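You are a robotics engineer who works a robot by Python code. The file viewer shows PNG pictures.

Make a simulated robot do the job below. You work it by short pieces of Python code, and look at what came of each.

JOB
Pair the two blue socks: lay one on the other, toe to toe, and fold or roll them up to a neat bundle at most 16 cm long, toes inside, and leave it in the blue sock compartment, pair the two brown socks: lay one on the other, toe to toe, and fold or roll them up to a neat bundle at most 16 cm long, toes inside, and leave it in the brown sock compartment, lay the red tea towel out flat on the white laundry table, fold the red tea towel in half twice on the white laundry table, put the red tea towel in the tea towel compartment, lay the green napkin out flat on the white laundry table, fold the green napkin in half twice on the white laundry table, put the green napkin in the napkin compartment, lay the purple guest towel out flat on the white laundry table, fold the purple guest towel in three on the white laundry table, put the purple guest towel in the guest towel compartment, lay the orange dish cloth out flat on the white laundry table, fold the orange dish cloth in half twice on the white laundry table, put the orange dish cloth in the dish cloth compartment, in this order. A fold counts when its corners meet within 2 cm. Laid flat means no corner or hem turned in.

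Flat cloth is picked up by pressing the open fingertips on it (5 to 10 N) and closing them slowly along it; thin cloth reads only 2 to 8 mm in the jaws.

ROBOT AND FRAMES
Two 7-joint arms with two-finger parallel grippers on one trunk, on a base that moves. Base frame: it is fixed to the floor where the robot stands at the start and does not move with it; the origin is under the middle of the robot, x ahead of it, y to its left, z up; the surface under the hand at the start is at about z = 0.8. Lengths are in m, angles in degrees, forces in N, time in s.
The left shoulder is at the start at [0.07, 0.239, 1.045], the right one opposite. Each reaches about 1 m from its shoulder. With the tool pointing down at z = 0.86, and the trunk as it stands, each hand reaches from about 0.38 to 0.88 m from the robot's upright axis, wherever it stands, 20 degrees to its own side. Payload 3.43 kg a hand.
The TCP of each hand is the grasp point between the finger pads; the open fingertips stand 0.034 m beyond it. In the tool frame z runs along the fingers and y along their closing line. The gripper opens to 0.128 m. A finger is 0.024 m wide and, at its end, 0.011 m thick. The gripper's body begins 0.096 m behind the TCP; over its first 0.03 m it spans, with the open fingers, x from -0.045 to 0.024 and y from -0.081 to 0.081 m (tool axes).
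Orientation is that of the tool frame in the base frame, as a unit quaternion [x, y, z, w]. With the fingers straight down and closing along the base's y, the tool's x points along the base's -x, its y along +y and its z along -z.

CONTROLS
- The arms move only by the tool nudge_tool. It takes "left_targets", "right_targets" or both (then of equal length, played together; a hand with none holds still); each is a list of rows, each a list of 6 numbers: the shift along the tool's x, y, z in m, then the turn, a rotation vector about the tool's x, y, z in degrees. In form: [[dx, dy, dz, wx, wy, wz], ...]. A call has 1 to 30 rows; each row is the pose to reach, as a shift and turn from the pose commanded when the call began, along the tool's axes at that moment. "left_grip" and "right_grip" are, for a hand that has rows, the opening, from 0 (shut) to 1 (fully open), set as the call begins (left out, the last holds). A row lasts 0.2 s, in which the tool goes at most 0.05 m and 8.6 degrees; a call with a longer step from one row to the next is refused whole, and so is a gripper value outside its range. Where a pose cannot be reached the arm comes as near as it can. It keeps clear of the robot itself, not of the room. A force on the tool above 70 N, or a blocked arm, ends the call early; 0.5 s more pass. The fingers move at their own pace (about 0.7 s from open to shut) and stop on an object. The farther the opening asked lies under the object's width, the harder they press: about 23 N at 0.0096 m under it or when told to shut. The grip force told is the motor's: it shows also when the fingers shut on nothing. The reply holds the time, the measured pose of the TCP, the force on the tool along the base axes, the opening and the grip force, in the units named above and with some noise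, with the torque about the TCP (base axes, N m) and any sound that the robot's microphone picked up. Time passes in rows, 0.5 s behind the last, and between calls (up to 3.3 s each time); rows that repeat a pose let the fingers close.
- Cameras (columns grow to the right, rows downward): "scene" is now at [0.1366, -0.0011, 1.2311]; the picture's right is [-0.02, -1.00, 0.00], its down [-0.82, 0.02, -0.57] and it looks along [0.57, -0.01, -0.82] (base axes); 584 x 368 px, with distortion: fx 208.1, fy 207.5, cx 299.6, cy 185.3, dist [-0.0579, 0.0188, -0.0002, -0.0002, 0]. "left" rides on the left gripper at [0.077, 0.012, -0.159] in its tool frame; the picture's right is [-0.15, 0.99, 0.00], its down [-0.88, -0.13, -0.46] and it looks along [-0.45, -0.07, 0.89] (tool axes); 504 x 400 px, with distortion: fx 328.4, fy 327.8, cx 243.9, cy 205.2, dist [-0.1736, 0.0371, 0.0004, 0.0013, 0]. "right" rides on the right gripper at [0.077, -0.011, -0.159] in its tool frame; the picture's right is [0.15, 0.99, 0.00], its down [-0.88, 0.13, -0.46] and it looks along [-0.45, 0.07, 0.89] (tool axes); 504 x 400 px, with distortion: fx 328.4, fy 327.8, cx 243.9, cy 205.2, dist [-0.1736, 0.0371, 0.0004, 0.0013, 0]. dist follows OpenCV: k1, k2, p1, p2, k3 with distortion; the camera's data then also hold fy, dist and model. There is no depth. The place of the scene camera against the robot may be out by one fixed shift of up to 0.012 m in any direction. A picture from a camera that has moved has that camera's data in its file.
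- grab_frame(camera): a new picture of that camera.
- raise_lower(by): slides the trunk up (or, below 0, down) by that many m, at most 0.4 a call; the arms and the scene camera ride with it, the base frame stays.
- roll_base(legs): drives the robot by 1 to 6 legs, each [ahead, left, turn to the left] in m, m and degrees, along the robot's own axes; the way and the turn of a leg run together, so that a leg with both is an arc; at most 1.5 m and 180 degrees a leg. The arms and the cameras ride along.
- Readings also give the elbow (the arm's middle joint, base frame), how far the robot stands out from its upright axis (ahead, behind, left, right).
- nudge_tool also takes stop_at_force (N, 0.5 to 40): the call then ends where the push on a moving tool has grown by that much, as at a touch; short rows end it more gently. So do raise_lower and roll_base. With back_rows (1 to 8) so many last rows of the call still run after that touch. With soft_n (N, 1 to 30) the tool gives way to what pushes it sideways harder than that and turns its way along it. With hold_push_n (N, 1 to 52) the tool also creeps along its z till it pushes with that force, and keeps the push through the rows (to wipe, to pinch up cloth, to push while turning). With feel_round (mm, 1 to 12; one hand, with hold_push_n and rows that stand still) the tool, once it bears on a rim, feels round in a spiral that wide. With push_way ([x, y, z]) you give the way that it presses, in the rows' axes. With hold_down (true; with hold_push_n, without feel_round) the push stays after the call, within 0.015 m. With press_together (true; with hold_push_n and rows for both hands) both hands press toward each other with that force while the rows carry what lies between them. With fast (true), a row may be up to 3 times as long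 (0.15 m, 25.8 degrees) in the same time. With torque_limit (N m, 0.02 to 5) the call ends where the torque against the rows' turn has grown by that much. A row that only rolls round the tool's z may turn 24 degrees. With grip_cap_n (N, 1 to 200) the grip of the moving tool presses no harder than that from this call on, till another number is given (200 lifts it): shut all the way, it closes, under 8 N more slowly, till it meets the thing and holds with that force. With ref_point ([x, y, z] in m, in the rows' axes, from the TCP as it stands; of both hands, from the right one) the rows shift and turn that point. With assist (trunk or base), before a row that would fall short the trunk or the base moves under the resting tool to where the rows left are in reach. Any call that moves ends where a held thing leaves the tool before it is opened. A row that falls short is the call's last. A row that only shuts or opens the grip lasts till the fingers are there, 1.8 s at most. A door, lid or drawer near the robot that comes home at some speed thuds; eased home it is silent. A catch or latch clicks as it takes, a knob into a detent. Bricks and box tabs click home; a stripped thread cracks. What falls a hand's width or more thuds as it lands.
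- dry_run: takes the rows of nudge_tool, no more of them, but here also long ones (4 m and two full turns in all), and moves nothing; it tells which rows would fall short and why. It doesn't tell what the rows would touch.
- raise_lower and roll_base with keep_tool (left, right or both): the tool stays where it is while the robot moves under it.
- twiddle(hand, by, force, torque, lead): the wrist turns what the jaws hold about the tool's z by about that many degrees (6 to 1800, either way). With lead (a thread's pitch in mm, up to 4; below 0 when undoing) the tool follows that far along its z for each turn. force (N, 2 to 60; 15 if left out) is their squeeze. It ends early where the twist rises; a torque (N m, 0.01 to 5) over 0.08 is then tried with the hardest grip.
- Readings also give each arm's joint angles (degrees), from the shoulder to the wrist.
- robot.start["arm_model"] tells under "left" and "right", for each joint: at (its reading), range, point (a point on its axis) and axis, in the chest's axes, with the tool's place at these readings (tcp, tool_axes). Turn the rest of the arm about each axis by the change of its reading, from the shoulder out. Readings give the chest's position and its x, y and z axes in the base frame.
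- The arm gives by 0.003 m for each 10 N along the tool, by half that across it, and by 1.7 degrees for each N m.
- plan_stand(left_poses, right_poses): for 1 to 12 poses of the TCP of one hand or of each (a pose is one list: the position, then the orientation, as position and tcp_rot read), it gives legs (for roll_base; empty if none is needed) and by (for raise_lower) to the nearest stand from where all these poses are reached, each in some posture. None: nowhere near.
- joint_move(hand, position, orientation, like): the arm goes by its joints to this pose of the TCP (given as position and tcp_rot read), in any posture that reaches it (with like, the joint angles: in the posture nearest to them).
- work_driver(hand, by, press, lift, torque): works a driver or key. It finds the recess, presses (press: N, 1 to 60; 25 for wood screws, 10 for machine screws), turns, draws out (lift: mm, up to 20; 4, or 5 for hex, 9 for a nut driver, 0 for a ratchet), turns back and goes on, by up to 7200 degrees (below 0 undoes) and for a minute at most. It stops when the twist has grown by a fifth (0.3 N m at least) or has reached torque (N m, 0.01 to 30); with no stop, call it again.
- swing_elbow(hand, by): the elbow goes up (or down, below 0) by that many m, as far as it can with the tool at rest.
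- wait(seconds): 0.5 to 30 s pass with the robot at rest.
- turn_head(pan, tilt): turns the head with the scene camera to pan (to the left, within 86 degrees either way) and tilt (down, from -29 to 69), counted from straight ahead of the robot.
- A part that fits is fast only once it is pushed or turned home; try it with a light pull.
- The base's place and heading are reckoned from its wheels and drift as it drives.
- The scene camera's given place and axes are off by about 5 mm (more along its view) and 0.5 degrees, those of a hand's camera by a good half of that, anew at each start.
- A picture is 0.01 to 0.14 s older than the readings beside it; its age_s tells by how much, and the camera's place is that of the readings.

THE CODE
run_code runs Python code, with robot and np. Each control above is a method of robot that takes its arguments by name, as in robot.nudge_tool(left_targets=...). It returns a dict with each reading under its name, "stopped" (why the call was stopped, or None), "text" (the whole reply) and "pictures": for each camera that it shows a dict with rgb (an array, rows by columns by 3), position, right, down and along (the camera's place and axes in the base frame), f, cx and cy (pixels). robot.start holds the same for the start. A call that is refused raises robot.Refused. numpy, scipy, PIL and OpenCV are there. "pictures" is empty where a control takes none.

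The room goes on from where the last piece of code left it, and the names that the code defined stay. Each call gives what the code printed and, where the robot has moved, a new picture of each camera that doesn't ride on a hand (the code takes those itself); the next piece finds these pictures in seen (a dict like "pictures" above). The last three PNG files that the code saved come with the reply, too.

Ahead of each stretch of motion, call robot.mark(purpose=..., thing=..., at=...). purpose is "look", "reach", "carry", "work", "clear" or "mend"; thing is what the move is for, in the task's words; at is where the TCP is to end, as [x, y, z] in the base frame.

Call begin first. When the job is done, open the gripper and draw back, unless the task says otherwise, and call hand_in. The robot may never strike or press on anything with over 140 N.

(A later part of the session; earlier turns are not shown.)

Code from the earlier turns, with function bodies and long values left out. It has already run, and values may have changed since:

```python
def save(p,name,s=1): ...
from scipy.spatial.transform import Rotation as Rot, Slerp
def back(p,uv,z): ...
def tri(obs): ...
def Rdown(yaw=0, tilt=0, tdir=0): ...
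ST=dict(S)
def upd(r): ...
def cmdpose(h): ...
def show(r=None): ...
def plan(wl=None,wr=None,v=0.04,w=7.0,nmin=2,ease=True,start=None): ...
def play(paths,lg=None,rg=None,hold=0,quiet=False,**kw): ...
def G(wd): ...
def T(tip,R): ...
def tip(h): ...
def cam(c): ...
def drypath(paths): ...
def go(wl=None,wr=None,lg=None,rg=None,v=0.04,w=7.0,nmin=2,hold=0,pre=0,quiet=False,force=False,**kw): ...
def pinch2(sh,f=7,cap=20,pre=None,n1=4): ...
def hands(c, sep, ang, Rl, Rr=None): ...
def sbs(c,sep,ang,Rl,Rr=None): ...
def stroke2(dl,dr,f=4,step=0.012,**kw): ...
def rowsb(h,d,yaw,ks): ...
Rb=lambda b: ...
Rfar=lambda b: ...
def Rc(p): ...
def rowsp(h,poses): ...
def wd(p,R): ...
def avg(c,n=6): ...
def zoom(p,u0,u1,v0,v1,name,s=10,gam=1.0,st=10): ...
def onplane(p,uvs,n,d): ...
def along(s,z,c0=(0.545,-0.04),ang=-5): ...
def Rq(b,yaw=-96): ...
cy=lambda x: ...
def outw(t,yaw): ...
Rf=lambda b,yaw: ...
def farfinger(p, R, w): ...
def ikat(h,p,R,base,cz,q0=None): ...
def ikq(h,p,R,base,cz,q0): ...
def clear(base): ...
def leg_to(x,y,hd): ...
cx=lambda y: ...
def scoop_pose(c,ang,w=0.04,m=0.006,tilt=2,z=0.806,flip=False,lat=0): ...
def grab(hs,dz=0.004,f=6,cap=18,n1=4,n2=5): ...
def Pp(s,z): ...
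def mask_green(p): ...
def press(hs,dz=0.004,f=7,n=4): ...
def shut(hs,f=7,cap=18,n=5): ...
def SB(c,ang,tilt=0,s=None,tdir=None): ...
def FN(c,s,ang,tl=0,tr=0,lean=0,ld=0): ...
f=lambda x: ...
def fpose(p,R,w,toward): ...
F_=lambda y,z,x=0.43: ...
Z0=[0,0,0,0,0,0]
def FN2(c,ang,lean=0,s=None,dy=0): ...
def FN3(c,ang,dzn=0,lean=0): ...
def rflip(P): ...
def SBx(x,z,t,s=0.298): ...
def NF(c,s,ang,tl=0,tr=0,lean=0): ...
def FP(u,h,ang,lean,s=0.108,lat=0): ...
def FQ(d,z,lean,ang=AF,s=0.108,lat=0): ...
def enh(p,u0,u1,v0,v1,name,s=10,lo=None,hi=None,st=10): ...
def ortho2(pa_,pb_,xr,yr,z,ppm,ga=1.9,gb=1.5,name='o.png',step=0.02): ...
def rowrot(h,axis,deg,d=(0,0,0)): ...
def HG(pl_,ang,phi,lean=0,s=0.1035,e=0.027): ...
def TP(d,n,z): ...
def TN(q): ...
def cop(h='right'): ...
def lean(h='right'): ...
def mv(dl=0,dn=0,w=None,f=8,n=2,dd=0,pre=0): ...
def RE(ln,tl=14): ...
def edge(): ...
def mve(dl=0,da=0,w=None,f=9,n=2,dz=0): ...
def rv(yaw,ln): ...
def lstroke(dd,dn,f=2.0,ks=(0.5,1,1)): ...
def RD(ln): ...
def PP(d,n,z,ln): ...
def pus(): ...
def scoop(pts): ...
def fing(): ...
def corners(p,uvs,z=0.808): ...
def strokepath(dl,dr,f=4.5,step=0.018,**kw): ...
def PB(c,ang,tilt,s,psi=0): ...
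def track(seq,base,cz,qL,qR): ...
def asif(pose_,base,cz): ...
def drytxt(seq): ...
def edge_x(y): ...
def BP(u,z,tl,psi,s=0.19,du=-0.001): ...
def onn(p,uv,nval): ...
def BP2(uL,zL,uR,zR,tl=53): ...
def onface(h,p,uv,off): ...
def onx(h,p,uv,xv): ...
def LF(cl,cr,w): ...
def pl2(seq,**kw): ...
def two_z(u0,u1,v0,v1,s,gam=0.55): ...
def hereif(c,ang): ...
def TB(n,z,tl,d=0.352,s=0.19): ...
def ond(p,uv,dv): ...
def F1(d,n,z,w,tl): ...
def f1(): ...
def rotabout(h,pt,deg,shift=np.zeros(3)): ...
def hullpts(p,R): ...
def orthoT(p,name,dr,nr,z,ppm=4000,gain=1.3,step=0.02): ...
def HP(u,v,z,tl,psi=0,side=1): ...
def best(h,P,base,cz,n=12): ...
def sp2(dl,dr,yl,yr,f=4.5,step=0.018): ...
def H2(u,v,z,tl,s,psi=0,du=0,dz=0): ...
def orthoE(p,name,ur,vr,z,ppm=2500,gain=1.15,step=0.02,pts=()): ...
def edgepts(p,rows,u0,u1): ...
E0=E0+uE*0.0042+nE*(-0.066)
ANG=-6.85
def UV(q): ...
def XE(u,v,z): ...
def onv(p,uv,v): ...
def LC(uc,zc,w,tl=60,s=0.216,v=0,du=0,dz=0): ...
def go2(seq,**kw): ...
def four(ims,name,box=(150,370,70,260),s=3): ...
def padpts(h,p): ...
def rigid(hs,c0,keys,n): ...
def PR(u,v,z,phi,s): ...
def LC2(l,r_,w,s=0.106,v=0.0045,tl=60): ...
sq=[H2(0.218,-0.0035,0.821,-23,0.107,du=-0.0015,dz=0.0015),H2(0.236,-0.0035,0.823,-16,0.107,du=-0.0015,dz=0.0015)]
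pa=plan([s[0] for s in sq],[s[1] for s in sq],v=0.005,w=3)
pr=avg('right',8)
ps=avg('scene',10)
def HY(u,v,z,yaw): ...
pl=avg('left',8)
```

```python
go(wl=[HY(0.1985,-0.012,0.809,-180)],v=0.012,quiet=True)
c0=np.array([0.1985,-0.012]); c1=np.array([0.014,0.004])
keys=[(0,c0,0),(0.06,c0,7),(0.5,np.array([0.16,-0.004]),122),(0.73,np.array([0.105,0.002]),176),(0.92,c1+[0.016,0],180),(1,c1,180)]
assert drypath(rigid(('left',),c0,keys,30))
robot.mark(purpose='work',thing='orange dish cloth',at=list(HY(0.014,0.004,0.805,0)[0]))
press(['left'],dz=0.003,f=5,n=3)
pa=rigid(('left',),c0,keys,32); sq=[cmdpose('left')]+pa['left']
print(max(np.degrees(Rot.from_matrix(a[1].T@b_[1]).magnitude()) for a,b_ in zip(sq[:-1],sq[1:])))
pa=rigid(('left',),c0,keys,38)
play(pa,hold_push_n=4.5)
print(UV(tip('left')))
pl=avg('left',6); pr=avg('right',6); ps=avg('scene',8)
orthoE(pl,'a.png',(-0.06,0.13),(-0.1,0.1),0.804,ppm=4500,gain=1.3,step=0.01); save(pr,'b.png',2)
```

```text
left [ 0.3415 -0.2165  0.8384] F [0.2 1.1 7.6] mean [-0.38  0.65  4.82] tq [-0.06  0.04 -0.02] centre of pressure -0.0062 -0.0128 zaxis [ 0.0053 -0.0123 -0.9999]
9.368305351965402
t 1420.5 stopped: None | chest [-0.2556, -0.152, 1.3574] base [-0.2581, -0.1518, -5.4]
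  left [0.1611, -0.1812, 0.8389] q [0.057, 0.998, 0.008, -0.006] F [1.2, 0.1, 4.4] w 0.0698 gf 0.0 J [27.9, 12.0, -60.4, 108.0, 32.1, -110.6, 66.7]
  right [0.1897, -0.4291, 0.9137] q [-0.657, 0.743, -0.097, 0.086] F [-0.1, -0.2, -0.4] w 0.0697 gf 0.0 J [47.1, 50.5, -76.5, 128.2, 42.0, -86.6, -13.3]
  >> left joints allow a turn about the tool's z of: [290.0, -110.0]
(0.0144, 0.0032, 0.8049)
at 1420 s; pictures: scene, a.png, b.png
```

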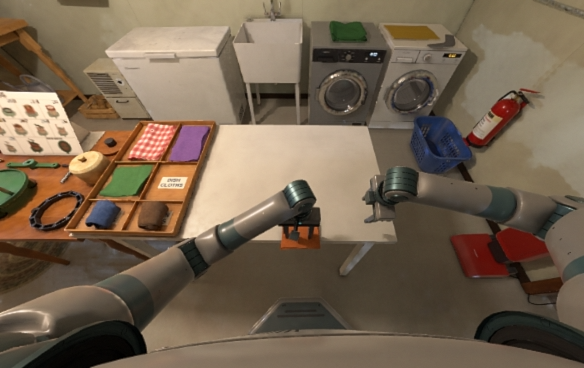

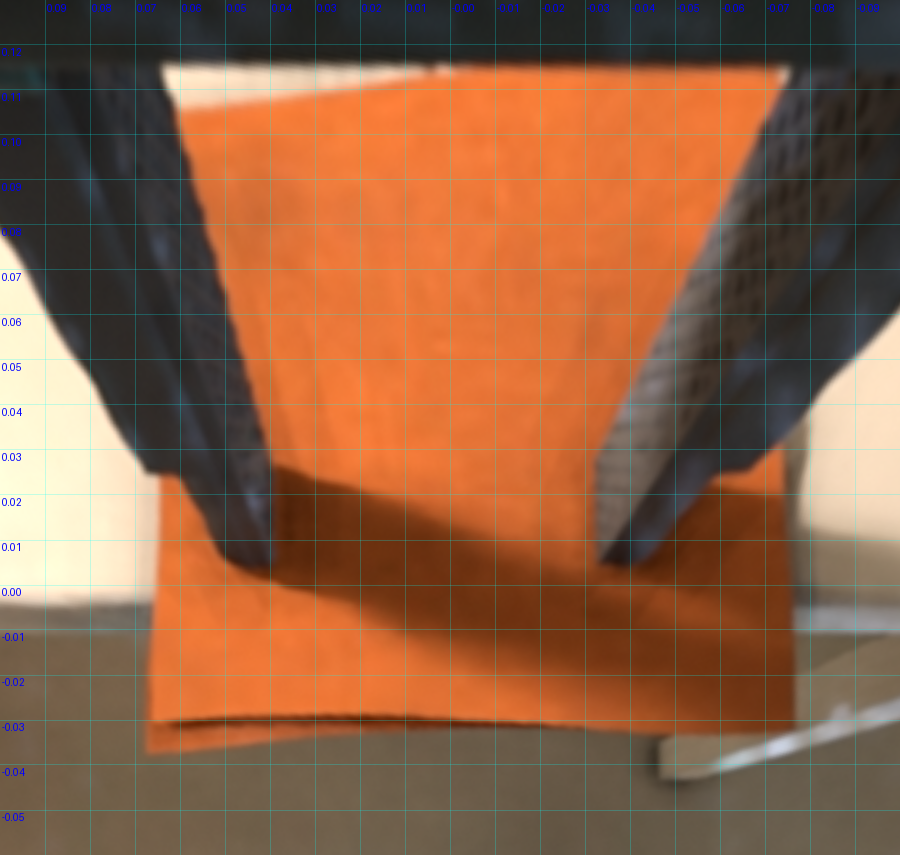

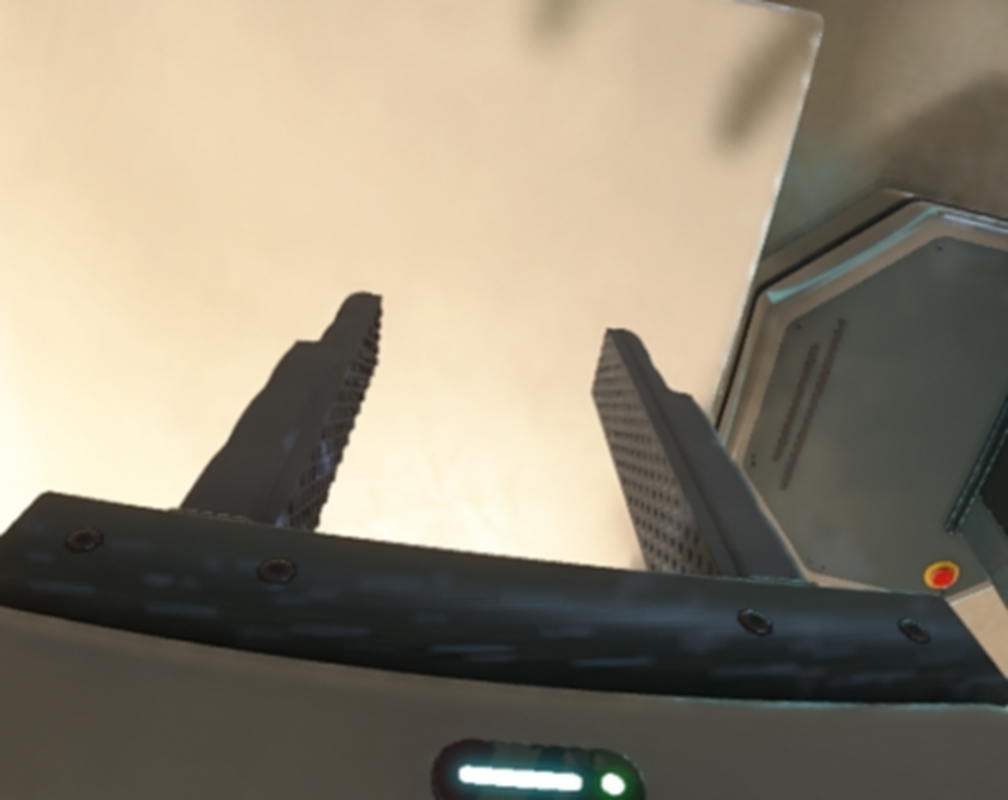

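```python
v0=-0.003
robot.mark(purpose='reach',thing='orange dish cloth',at=list(H2(0.0,v0,0.82,60,0.106)[0][0]))
go(wl=[HY(0.014,0.004,0.83,0)],v=0.02,quiet=True)
pl1=avg('left',6)
wl=[HY(0.018,0.03,0.86,-40),HP(0.012,0.055,0.865,8,0,1),H2(-0.045,v0,0.845,44,0.115)[0],H2(-0.054,v0,0.803,60,0.106)[0]]
wr=[HP(0.05,-0.19,0.875,18,0,-1),HP(0.0,-0.11,0.865,25,0,-1),H2(-0.045,v0,0.845,44,0.115)[1],H2(-0.054,v0,0.803,60,0.106)[1]]
go(wl=wl,wr=wr,v=0.03,w=7.5)
print(UV(tip('left')),UV(tip('right')))
ps=avg('scene',8); pl=avg('left',6); pr=avg('right',6)
orthoE(ps,'a.png',(-0.08,0.16),(-0.13,0.13),0.804,ppm=3000); four([pl,pr],'b.png',box=(160,340,70,230),s=5); zoom(pl1,110,370,70,150,'c.png',s=5)
```

```text
t 1427.1 stopped: None | chest [-0.2585, -0.1513, 1.3562] base [-0.2581, -0.1518, -5.4]
  left [0.0688, -0.1232, 0.8204] q [0.65, 0.571, 0.333, 0.375] F [0.0, 0.5, 0.6] w 0.0699 gf 0.0 J [32.2, 19.7, -121.8, 118.1, -37.8, -111.3, 18.9]
  right [0.0554, -0.2276, 0.8191] q [-0.574, 0.647, -0.377, 0.331] F [0.3, 0.2, 0.9] w 0.0697 gf 0.1 J [19.7, 21.7, -106.4, 116.2, -46.1, -105.1, 8.5]
  >> left joints allow a turn about the tool's z of: [140.0, -160.0] / right joints allow a turn about the tool's z of: [160.0, -140.0]
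(-0.0542, 0.0491, 0.8035) (-0.055, -0.0561, 0.8022)
at 1427 s; pictures: scene, a.png, b.png, c.png
```

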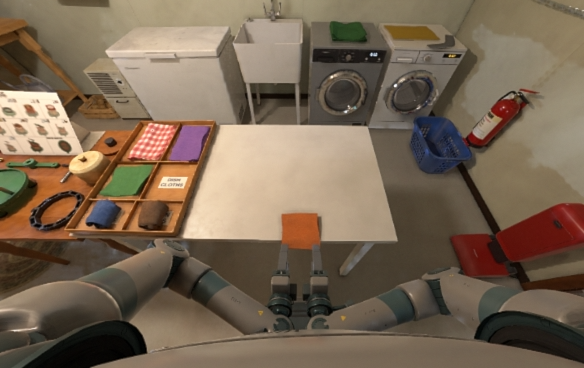

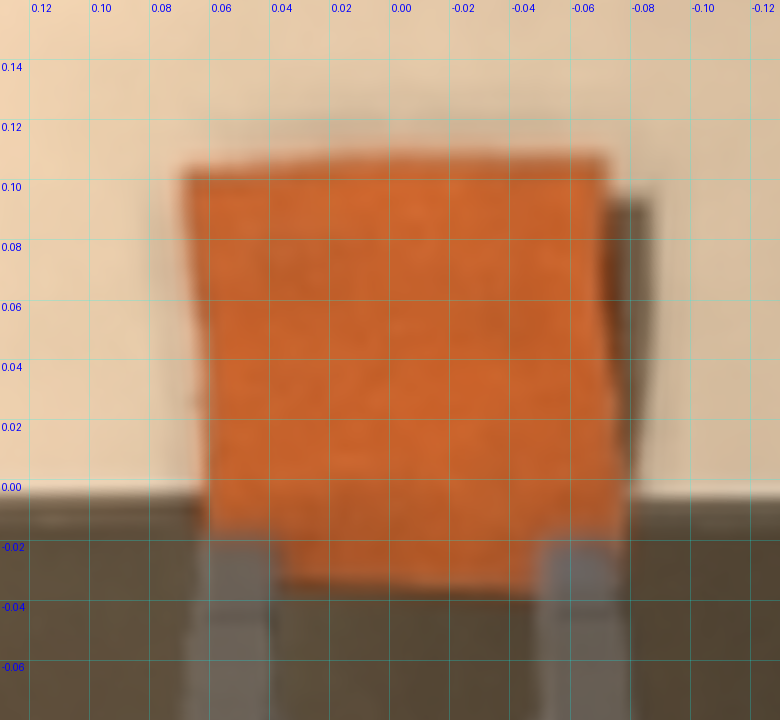

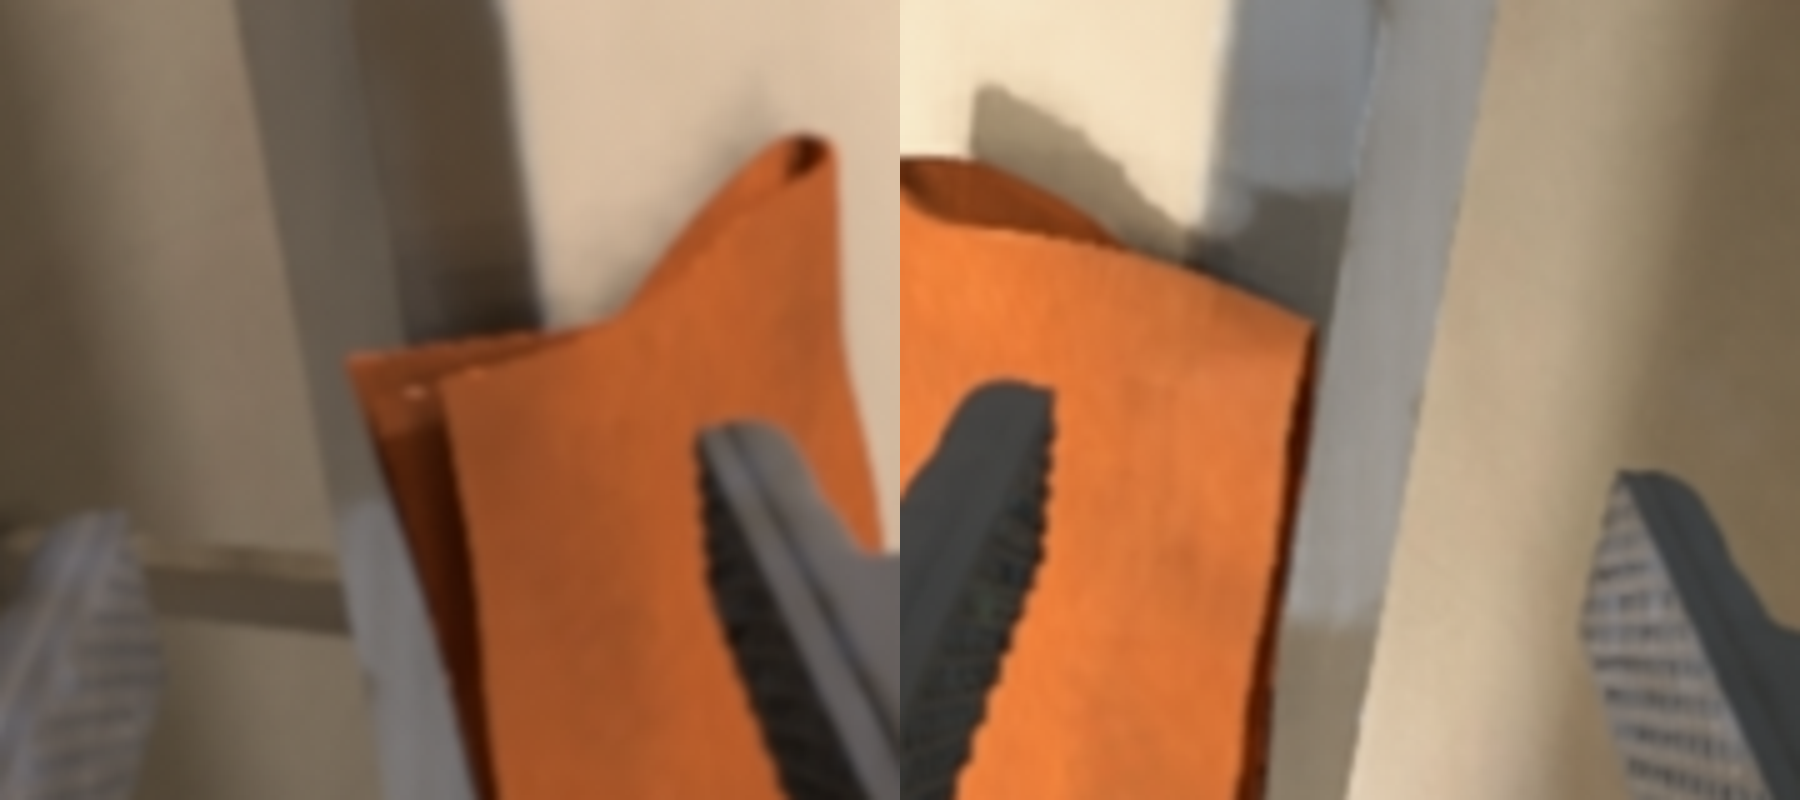

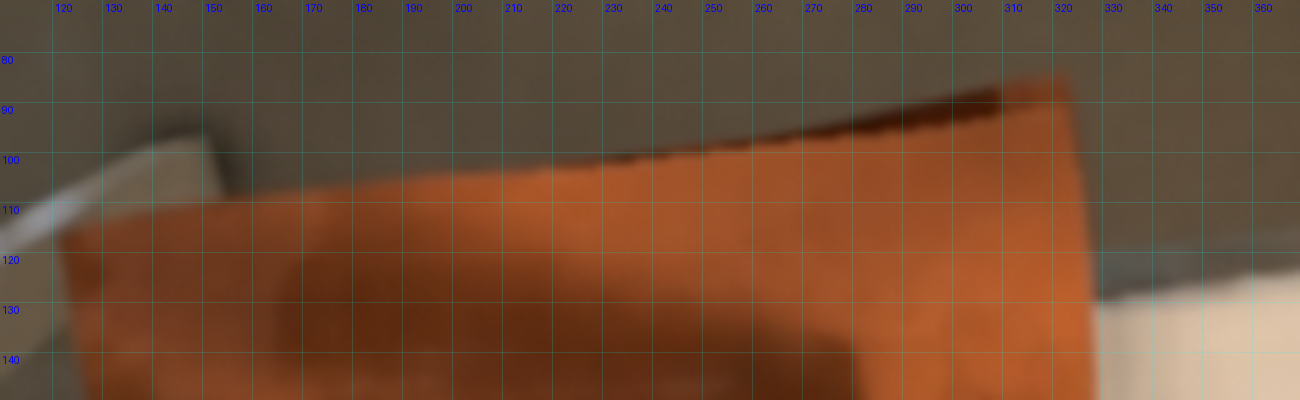

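```python
for nm,a in (('lower L',tri([(pl,(229.0,141)),(pl1,(323,84))])),('top L',tri([(pl,(247.8,146.2)),(pl1,(323.3,90))])),('crease R',tri([(pr,(242.6,134)),(pl1,(121,116))]))):
    print(nm,UV(a[0]),a[1])
print(onv(pl,(229,141),0.066),onv(pl,(247.8,146.2),0.064),onv(pr,(242.6,134),-0.075))
```

```text
lower L (-0.0335, 0.0684, 0.7859) [0.0002, 0.0002]
top L (-0.0316, 0.0648, 0.7993) [0.0008, 0.0008]
crease R (-0.0345, -0.0754, 0.7964) [0.0009, 0.0009]
(-0.0268, 0.066, 0.7812) (-0.0317, 0.064, 0.799) (-0.0305, -0.075, 0.7945)
at 1427 s; pictures: none, as the robot has not moved
```

```python
w=0.07
def L3(l,r_): return LC2(l,r_,w,0.106,-0.003)
go2([L3((-0.055,0.765),(-0.055,0.768)),L3((-0.028,0.761),(-0.028,0.766)),L3((-0.009,0.762),(-0.009,0.767))],v=0.01,hold=1,quiet=True)
print(UV(tip('left')),UV(tip('right')),ST['left_contact_force'],ST['right_contact_force'])
p1l=avg('left',3); p1r=avg('right',3)
go2([L3((-0.009,0.772),(-0.009,0.776)),L3((-0.0128,0.781),(-0.0115,0.783)),L3((-0.0148,0.791),(-0.013,0.791))],v=0.005)
pl=avg('left',4); pr=avg('right',4)
four([p1l,p1r,pl,pr],'a.png',box=(140,370,90,260)); print(padpts('left',pl),padpts('right',pr))
```

```text
(0.0088, 0.0503, 0.7909) (0.009, -0.0568, 0.7974) [0.1, 0.4, -0.6] [-0.2, -0.9, -0.1]
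t 1431.2 stopped: None | chest [-0.2578, -0.1499, 1.3564] base [-0.2581, -0.1518, -5.4]
  left [0.1258, -0.127, 0.8405] q [0.65, 0.576, 0.329, 0.371] F [-0.4, -0.4, -0.1] w 0.0699 gf 0.1 J [30.1, 24.3, -108.2, 119.8, -36.9, -102.0, 9.7]
  right [0.116, -0.2342, 0.8371] q [-0.574, 0.648, -0.373, 0.333] F [-0.6, 0.7, -0.2] w 0.0697 gf 0.0 J [22.1, 23.2, -98.8, 117.7, -41.5, -99.9, 4.3]
  >> left joints allow a turn about the tool's z of: [140.0, -150.0] / right joints allow a turn about the tool's z of: [160.0, -140.0]
[[[184.7, 167.7], [192.8, 201.8]], [[182.1, 173.4], [190.7, 208.8]], [[179.2, 179.7], [188.4, 216.3]], [[176.1, 186.6], [186.0, 224.6]]] [[[302.5, 162.9], [294.5, 196.6]], [[305.2, 168.6], [296.7, 203.6]], [[308.1, 175.0], [299.0, 211.1]], [[311.3, 181.9], [301.6, 219.4]]]
at 1431 s; pictures: scene, a.png
```

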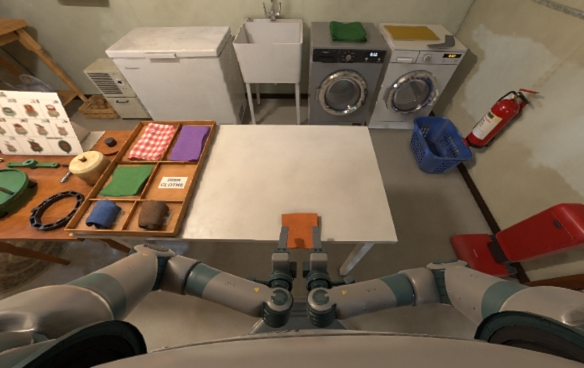

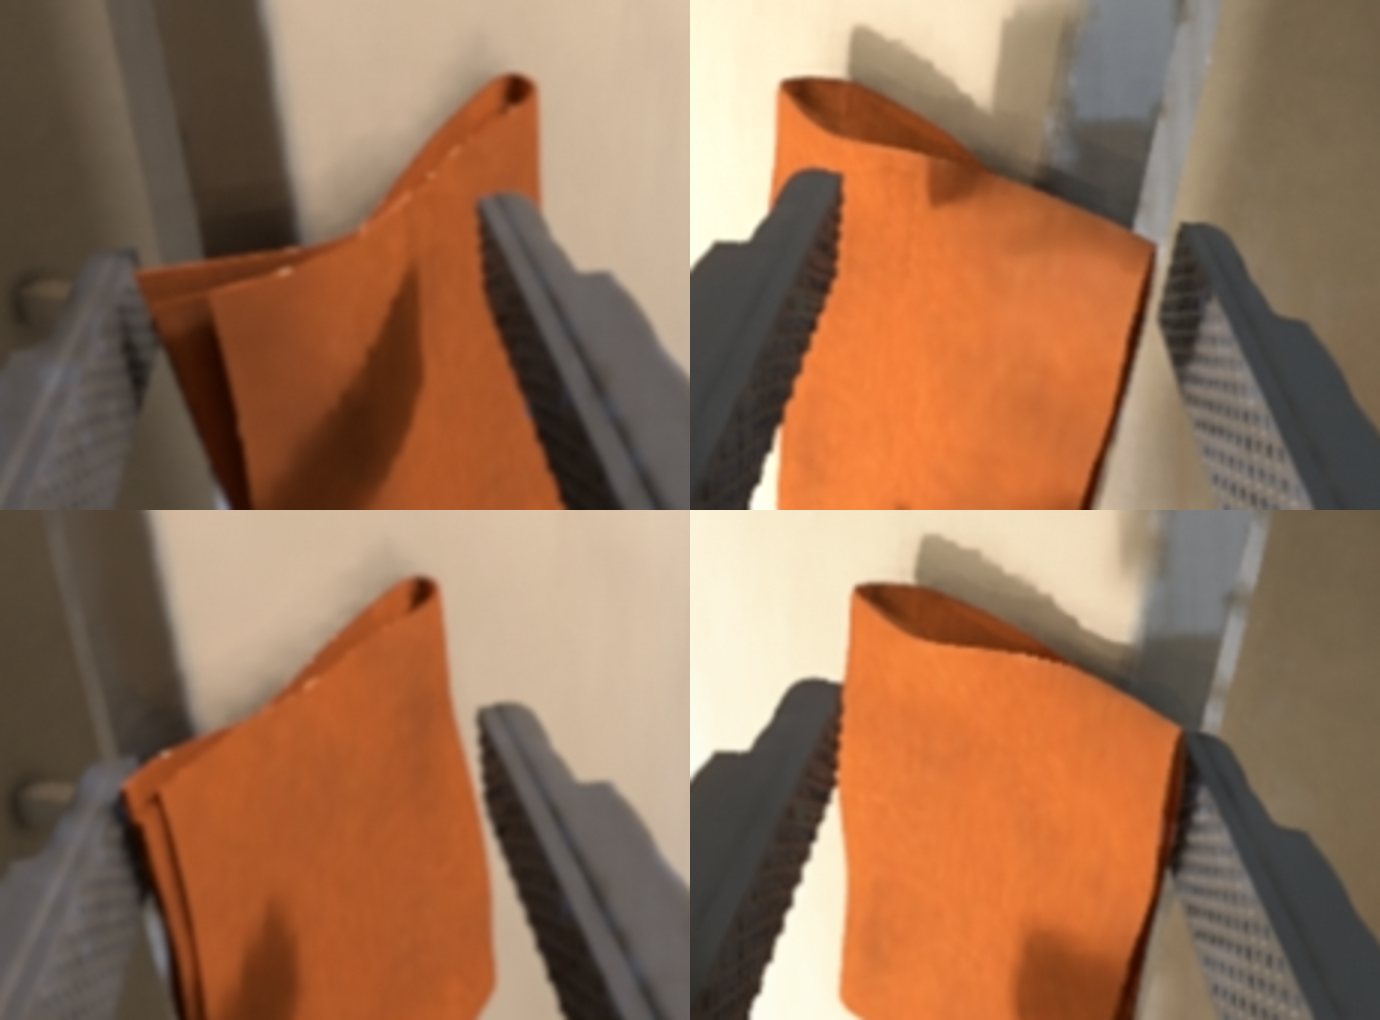

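```python
r=upd(robot.nudge_tool(left_targets=[Z0]*3,right_targets=[Z0]*3,left_grip=0,right_grip=0,grip_cap_n=20)); show(r)
pl=avg('left',6); pr=avg('right',6); ps=avg('scene',8)
print(UV(tip('left')),UV(tip('right')))
four([pl,pr],'a.png',box=(170,330,90,230),s=5)
for d_ in (-0.36,-0.40,-0.44):
    q=TP(d_,-0.119,0); print(d_,q,clear((q[0],q[1],-5.9)))
zoom(ps,70,220,150,245,'b.png',s=8)
```

```text
t 1433.8 stopped: None | chest [-0.2577, -0.1499, 1.3564] base [-0.2581, -0.1518, -5.4]
  left [0.1263, -0.1267, 0.8404] q [0.65, 0.576, 0.328, 0.372] F [0.7, -0.4, -0.9] w 0.0045 gf 22.5 J [30.0, 24.4, -108.1, 119.8, -37.0, -101.7, 9.7]
  right [0.1159, -0.2341, 0.8376] q [-0.576, 0.648, -0.374, 0.33] F [-1.4, -0.5, 0.4] w 0.0045 gf 23.0 J [22.0, 23.1, -98.7, 117.7, -41.5, -100.1, 3.9]
  >> left joints allow a turn about the tool's z of: [140.0, -150.0] / right joints allow a turn about the tool's z of: [160.0, -140.0]
(0.0031, 0.0525, 0.8231) (0.0057, -0.0553, 0.8205)
-0.36 (np.float64(-0.014349000000000037), np.float64(0.39671069999999997), 0) 0.06001071005694933
-0.4 (np.float64(-0.054137000000000025), np.float64(0.4008307), 0) 0.08788843984700274
-0.44 (np.float64(-0.09392500000000002), np.float64(0.4049507), 0) 0.11576617355923031
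at 1434 s; pictures: scene, a.png, b.png
```

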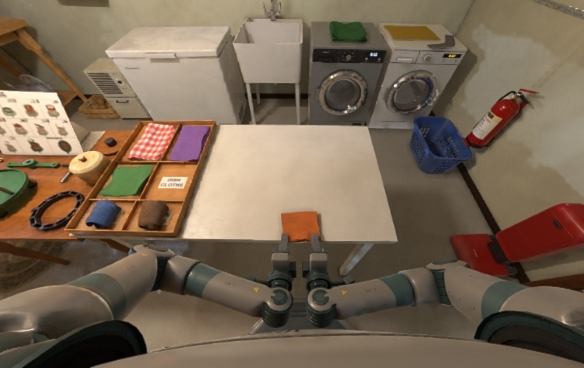

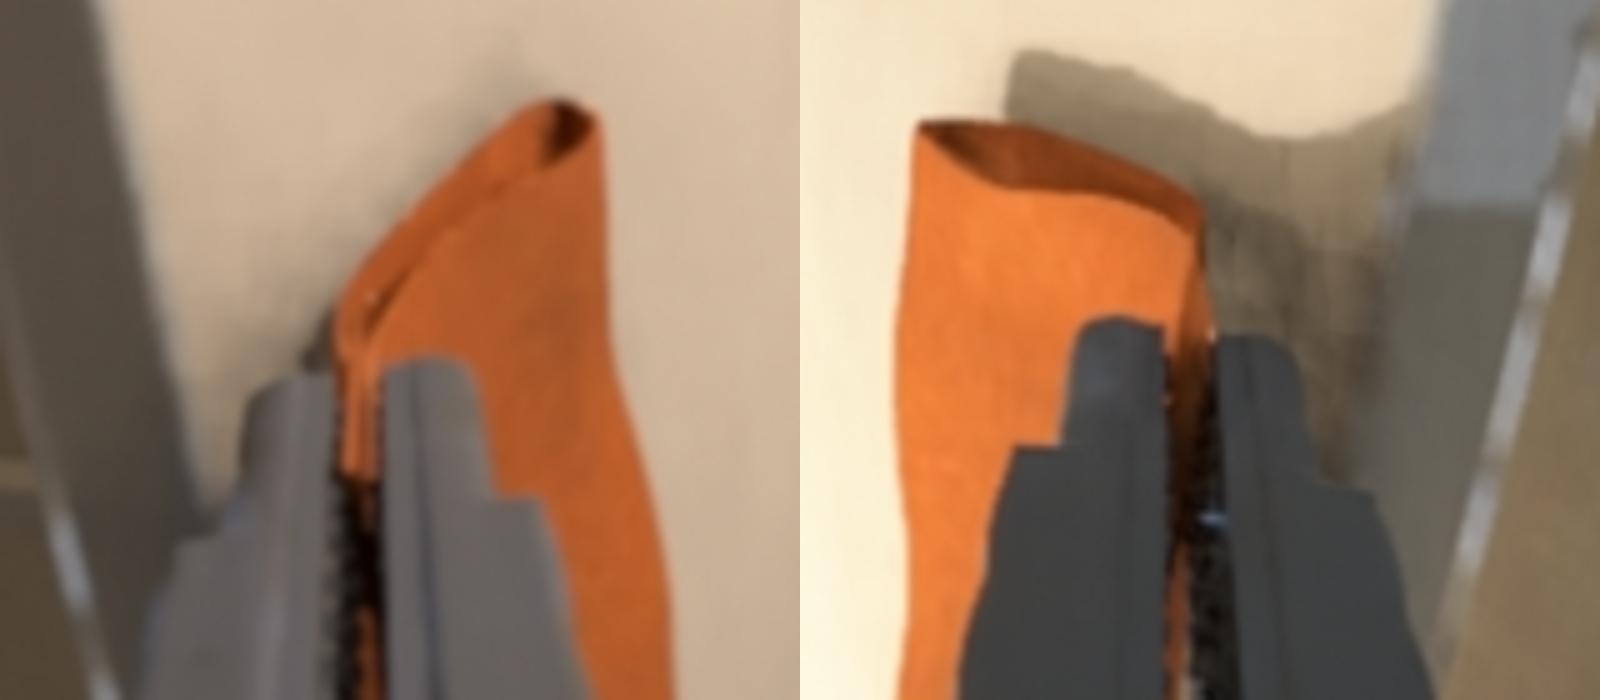

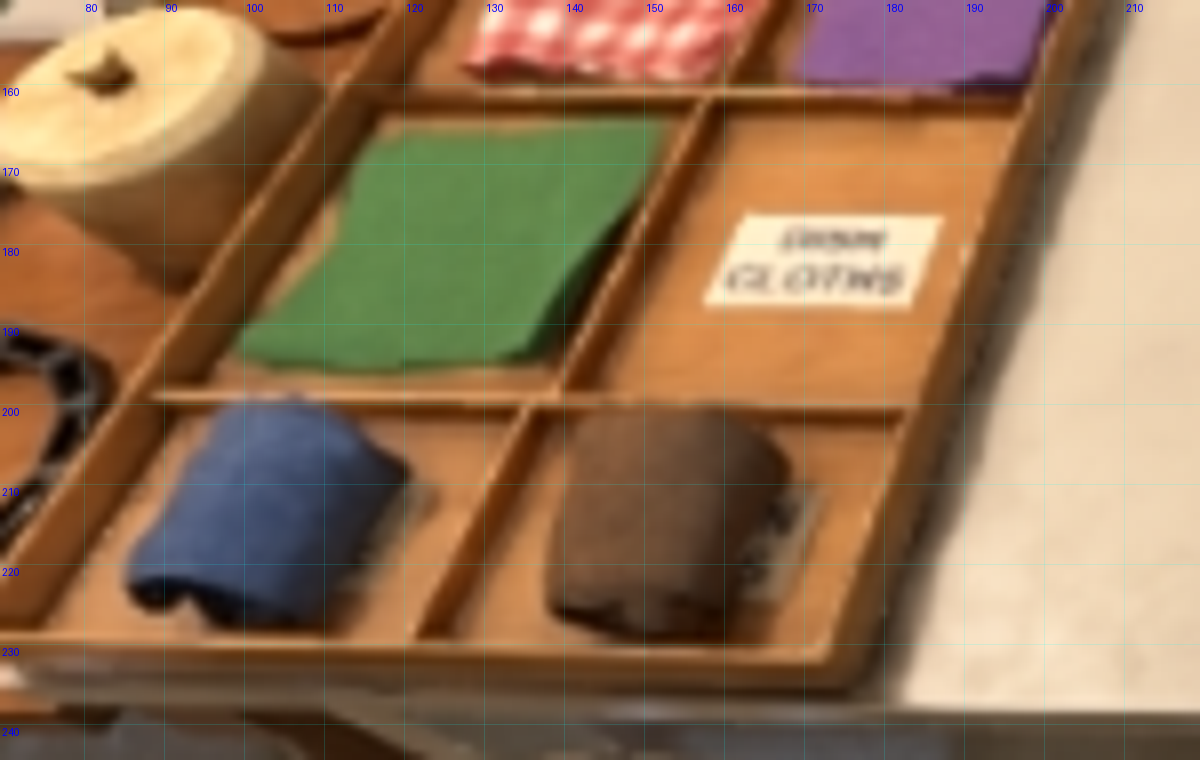

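```python
v0=-0.0015; s0=0.1075
robot.mark(purpose='carry',thing='orange dish cloth',at=list(T(TP(0.075,-0.066,0.82),Rdown(-95.9,35,-5.9))[0]))
go2([H2(0.022,v0,0.862,50,s0,du=-0.001,dz=0.001),H2(0.065,v0,0.92,38,s0,du=-0.001,dz=0.001),H2(0.115,v0,0.975,28,s0,du=-0.001,dz=0.001),H2(0.135,v0,0.995,25,s0,du=-0.001,dz=0.001)],v=0.022,w=6)
assert min(ST['left_width'],ST['right_width'])>0.003
q=TP(-0.40,-0.119,0); ST_=(q[0],q[1],-6.3)
r=upd(robot.roll_base(legs=[leg_to(*ST_)])); show(r)
pl=avg('left',6); pr=avg('right',6); ps=avg('scene',8)
save(pl,'a.png',2); save(pr,'b.png',2); zoom(ps,230,370,130,260,'c.png',s=7); print(TN(tip('left')),TN(tip('right')))
```

```text
t 1436.8 stopped: None | chest [-0.2537, -0.1502, 1.357] base [-0.2581, -0.1518, -5.4]
  left [0.2694, -0.1458, 1.0279] q [0.731, 0.647, 0.147, 0.163] F [0.2, -0.4, -0.1] w 0.0045 gf 23.1 J [59.4, 23.6, -75.8, 125.9, 40.7, -106.8, -4.1]
  right [0.2581, -0.2522, 1.0247] q [-0.647, 0.731, -0.162, 0.146] F [0.0, 0.4, -0.8] w 0.0045 gf 23.4 J [50.8, 20.5, -66.2, 126.0, 34.5, -114.4, -9.1]
  >> left joints allow a turn about the tool's z of: [140.0, -160.0] / right joints allow a turn about the tool's z of: [160.0, -140.0]
t 1440.7 stopped: None | chest [-0.0518, 0.4135, 1.3582] base [-0.0579, 0.413, -5.9]
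  left [0.4727, 0.411, 1.0267] q [0.735, 0.642, 0.146, 0.163] F [-1.0, -0.4, -0.9] w 0.0045 gf 23.4 J [59.3, 23.6, -75.8, 126.0, 40.6, -106.8, -4.1]
  right [0.4593, 0.3064, 1.026] q [-0.642, 0.735, -0.164, 0.144] F [-0.2, 0.2, -0.5] w 0.0045 gf 22.8 J [50.8, 20.4, -66.2, 125.9, 34.4, -114.4, -9.2]
(np.float64(0.1375), np.float64(-0.0549), np.float64(0.996)) (np.float64(0.1349), np.float64(-0.1605), np.float64(0.9952))
at 1441 s; pictures: scene, a.png, b.png, c.png
```

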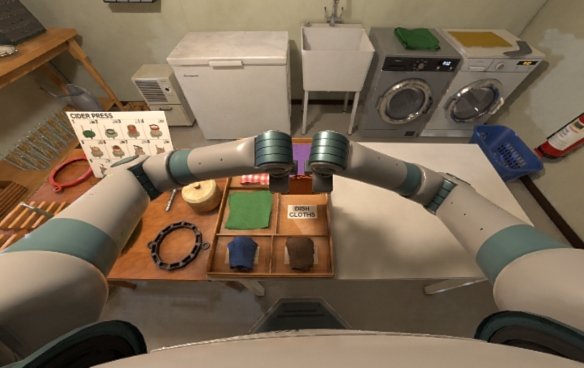

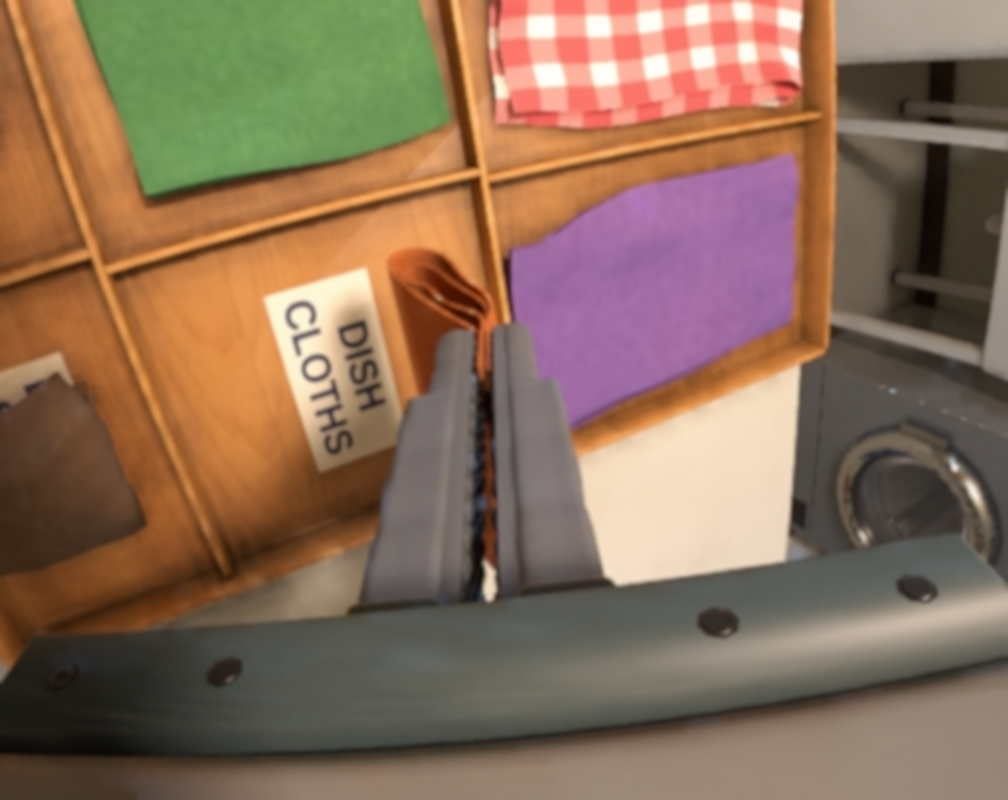

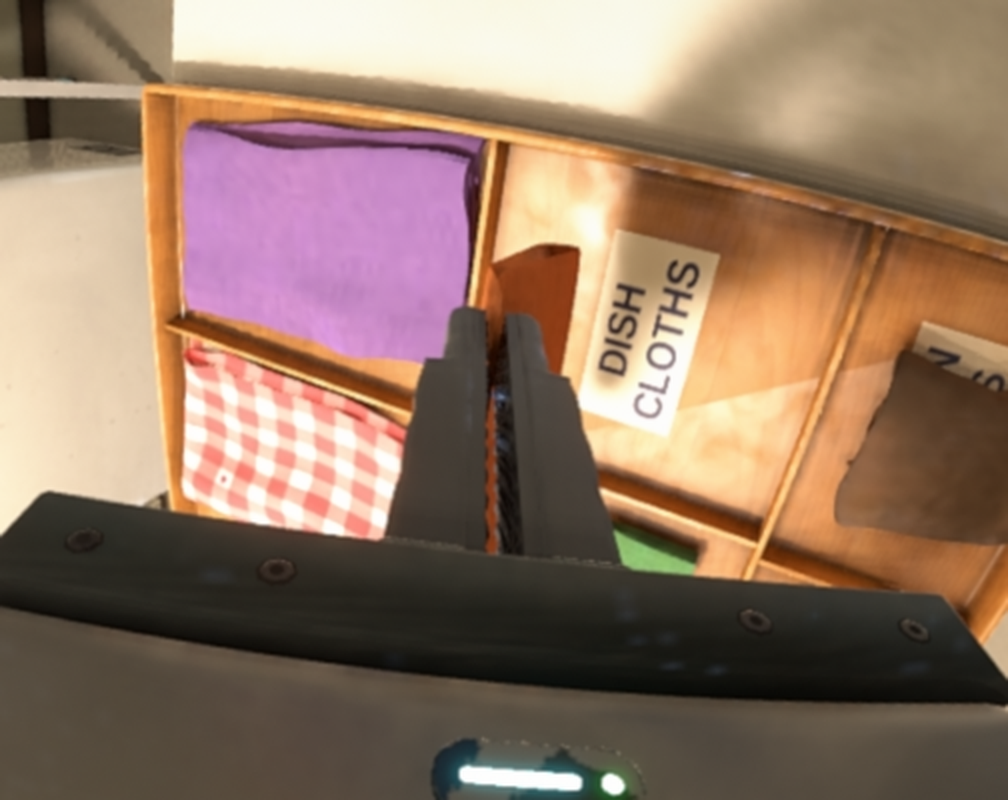

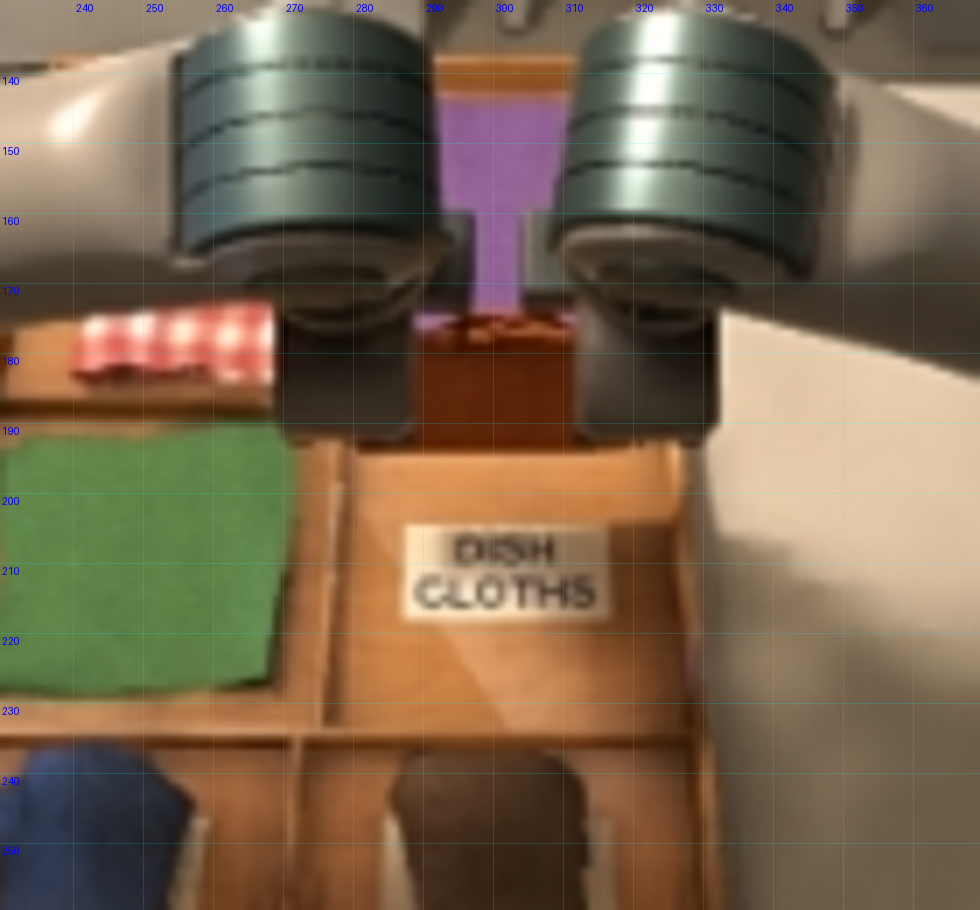

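```python
print('L cam',[TN(q) for q in back(pl,[(240.5,87),(50,135.5),(113,287)],0.83)])
print('R cam',[TN(q) for q in back(pr,[(247,70),(440,113),(380,272.5)],0.83)])
for z in (0.878,0.885,0.89): print(z,TN(back(pl,[(199,127.5)],z)[0]),TN(back(pr,[(288.5,124)],z)[0]))
print('sock top',[TN(back(pr,[(420,258)],z)[0]) for z in (0.83,0.85)],[TN(back(pl,[(70,262)],z)[0]) for z in (0.83,0.85)])
orthoT(pl,'a.png',(-0.03,0.25),(-0.25,0.02),0.83,ppm=3000,gain=1.1); orthoT(pr,'b.png',(-0.03,0.25),(-0.25,0.02),0.83,ppm=3000,gain=1.0)
```

```text
L cam [(np.float64(0.2206), np.float64(-0.0188), np.float64(0.83)), (np.float64(0.0166), np.float64(-0.0145), np.float64(0.83)), (np.float64(0.0141), np.float64(-0.2009), np.float64(0.83))]
R cam [(np.float64(0.2157), np.float64(-0.2103), np.float64(0.83)), (np.float64(0.0145), np.float64(-0.206), np.float64(0.83)), (np.float64(0.0178), np.float64(-0.0181), np.float64(0.83))]
0.878 (np.float64(0.1503), np.float64(-0.04), np.float64(0.878)) (np.float64(0.1454), np.float64(-0.1715), np.float64(0.878))
0.885 (np.float64(0.1484), np.float64(-0.0385), np.float64(0.885)) (np.float64(0.1434), np.float64(-0.173), np.float64(0.885))
0.89 (np.float64(0.147), np.float64(-0.0375), np.float64(0.89)) (np.float64(0.142), np.float64(-0.1741), np.float64(0.89))
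sock top [(np.float64(-0.017), np.float64(-0.0524), np.float64(0.83)), (np.float64(-0.0125), np.float64(-0.0631), np.float64(0.85))] [(np.float64(-0.017), np.float64(-0.1496), np.float64(0.83)), (np.float64(-0.0121), np.float64(-0.1395), np.float64(0.85))]
at 1441 s; pictures: a.png, b.png
```

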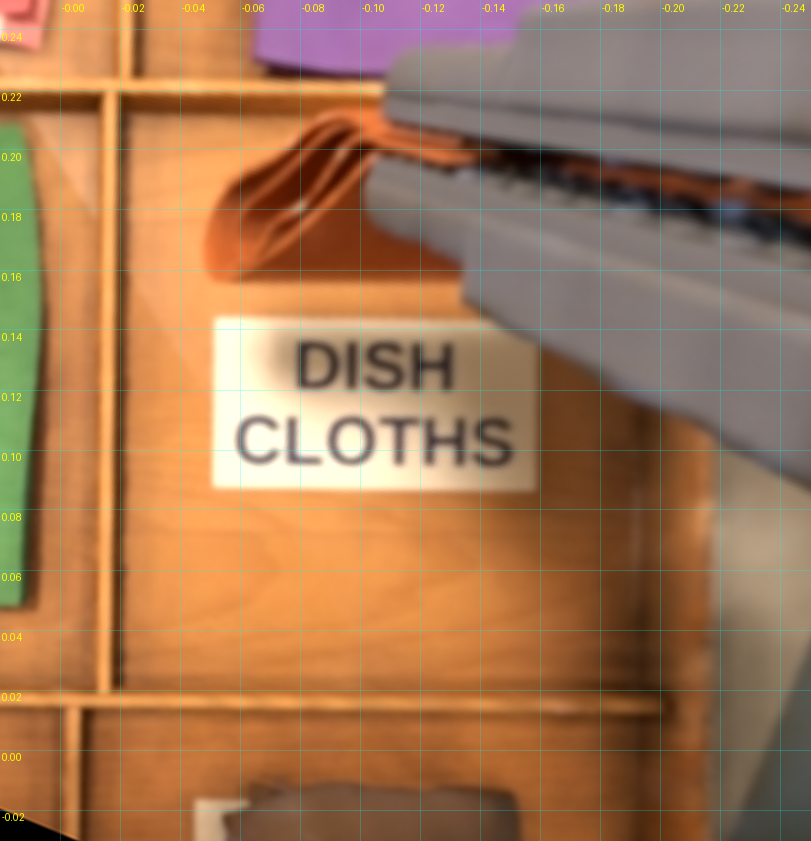

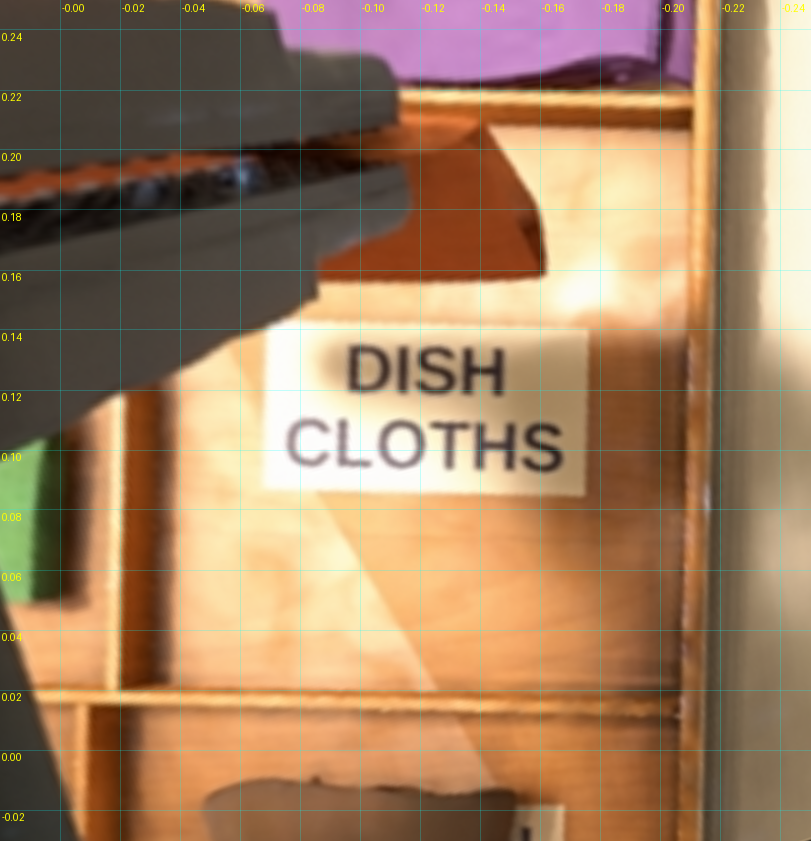

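```python
EDGE=(E0.copy(),ANG)
E0=np.array(TP(0.117,-0.1125,0.0)); ANG=-6.6
uE=np.array([np.cos(np.radians(ANG)),np.sin(np.radians(ANG)),0]); nE=np.array([-uE[1],uE[0],0])
print(UV(tip('left')),UV(tip('right')))
def HT(d,z,tl): return H2(d-0.117,0.001,z,tl,0.1065,dz=0.0005)
seq=[HT(0.165,0.968,17),HT(0.186,0.938,12),HT(0.18,0.925,13),HT(0.152,0.9135,18),HT(0.126,0.897,24),HT(0.102,0.872,30),HT(0.089,0.846,34),HT(0.083,0.826,35)]
go2(seq,v=0.014,w=5)
pl=avg('left',6); pr=avg('right',6); ps=avg('scene',8)
print(UV(tip('left')),UV(tip('right')))
save(pl,'a.png',2); save(pr,'b.png',2)
```

```text
(0.0198, 0.0578, 0.996) (0.0185, -0.0477, 0.9952)
t 1445.6 stopped: None | chest [-0.0544, 0.4127, 1.3575] base [-0.0579, 0.4129, -5.9]
  left [0.413, 0.4131, 0.8547] q [0.711, 0.635, 0.2, 0.226] F [0.5, 0.2, 0.7] w 0.0045 gf 23.1 J [43.5, 24.7, -94.2, 120.2, 6.5, -94.4, 4.0]
  right [0.4027, 0.3087, 0.8547] q [-0.633, 0.711, -0.229, 0.202] F [1.1, 0.8, 7.4] w 0.0045 gf 23.0 J [40.5, 25.4, -90.8, 120.6, 4.4, -95.7, 1.7]
  >> left joints allow a turn about the tool's z of: [140.0, -160.0] / right joints allow a turn about the tool's z of: [160.0, -140.0]
(-0.0347, 0.0531, 0.8269) (-0.0327, -0.0518, 0.827)
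at 1446 s; pictures: scene, a.png, b.png
```

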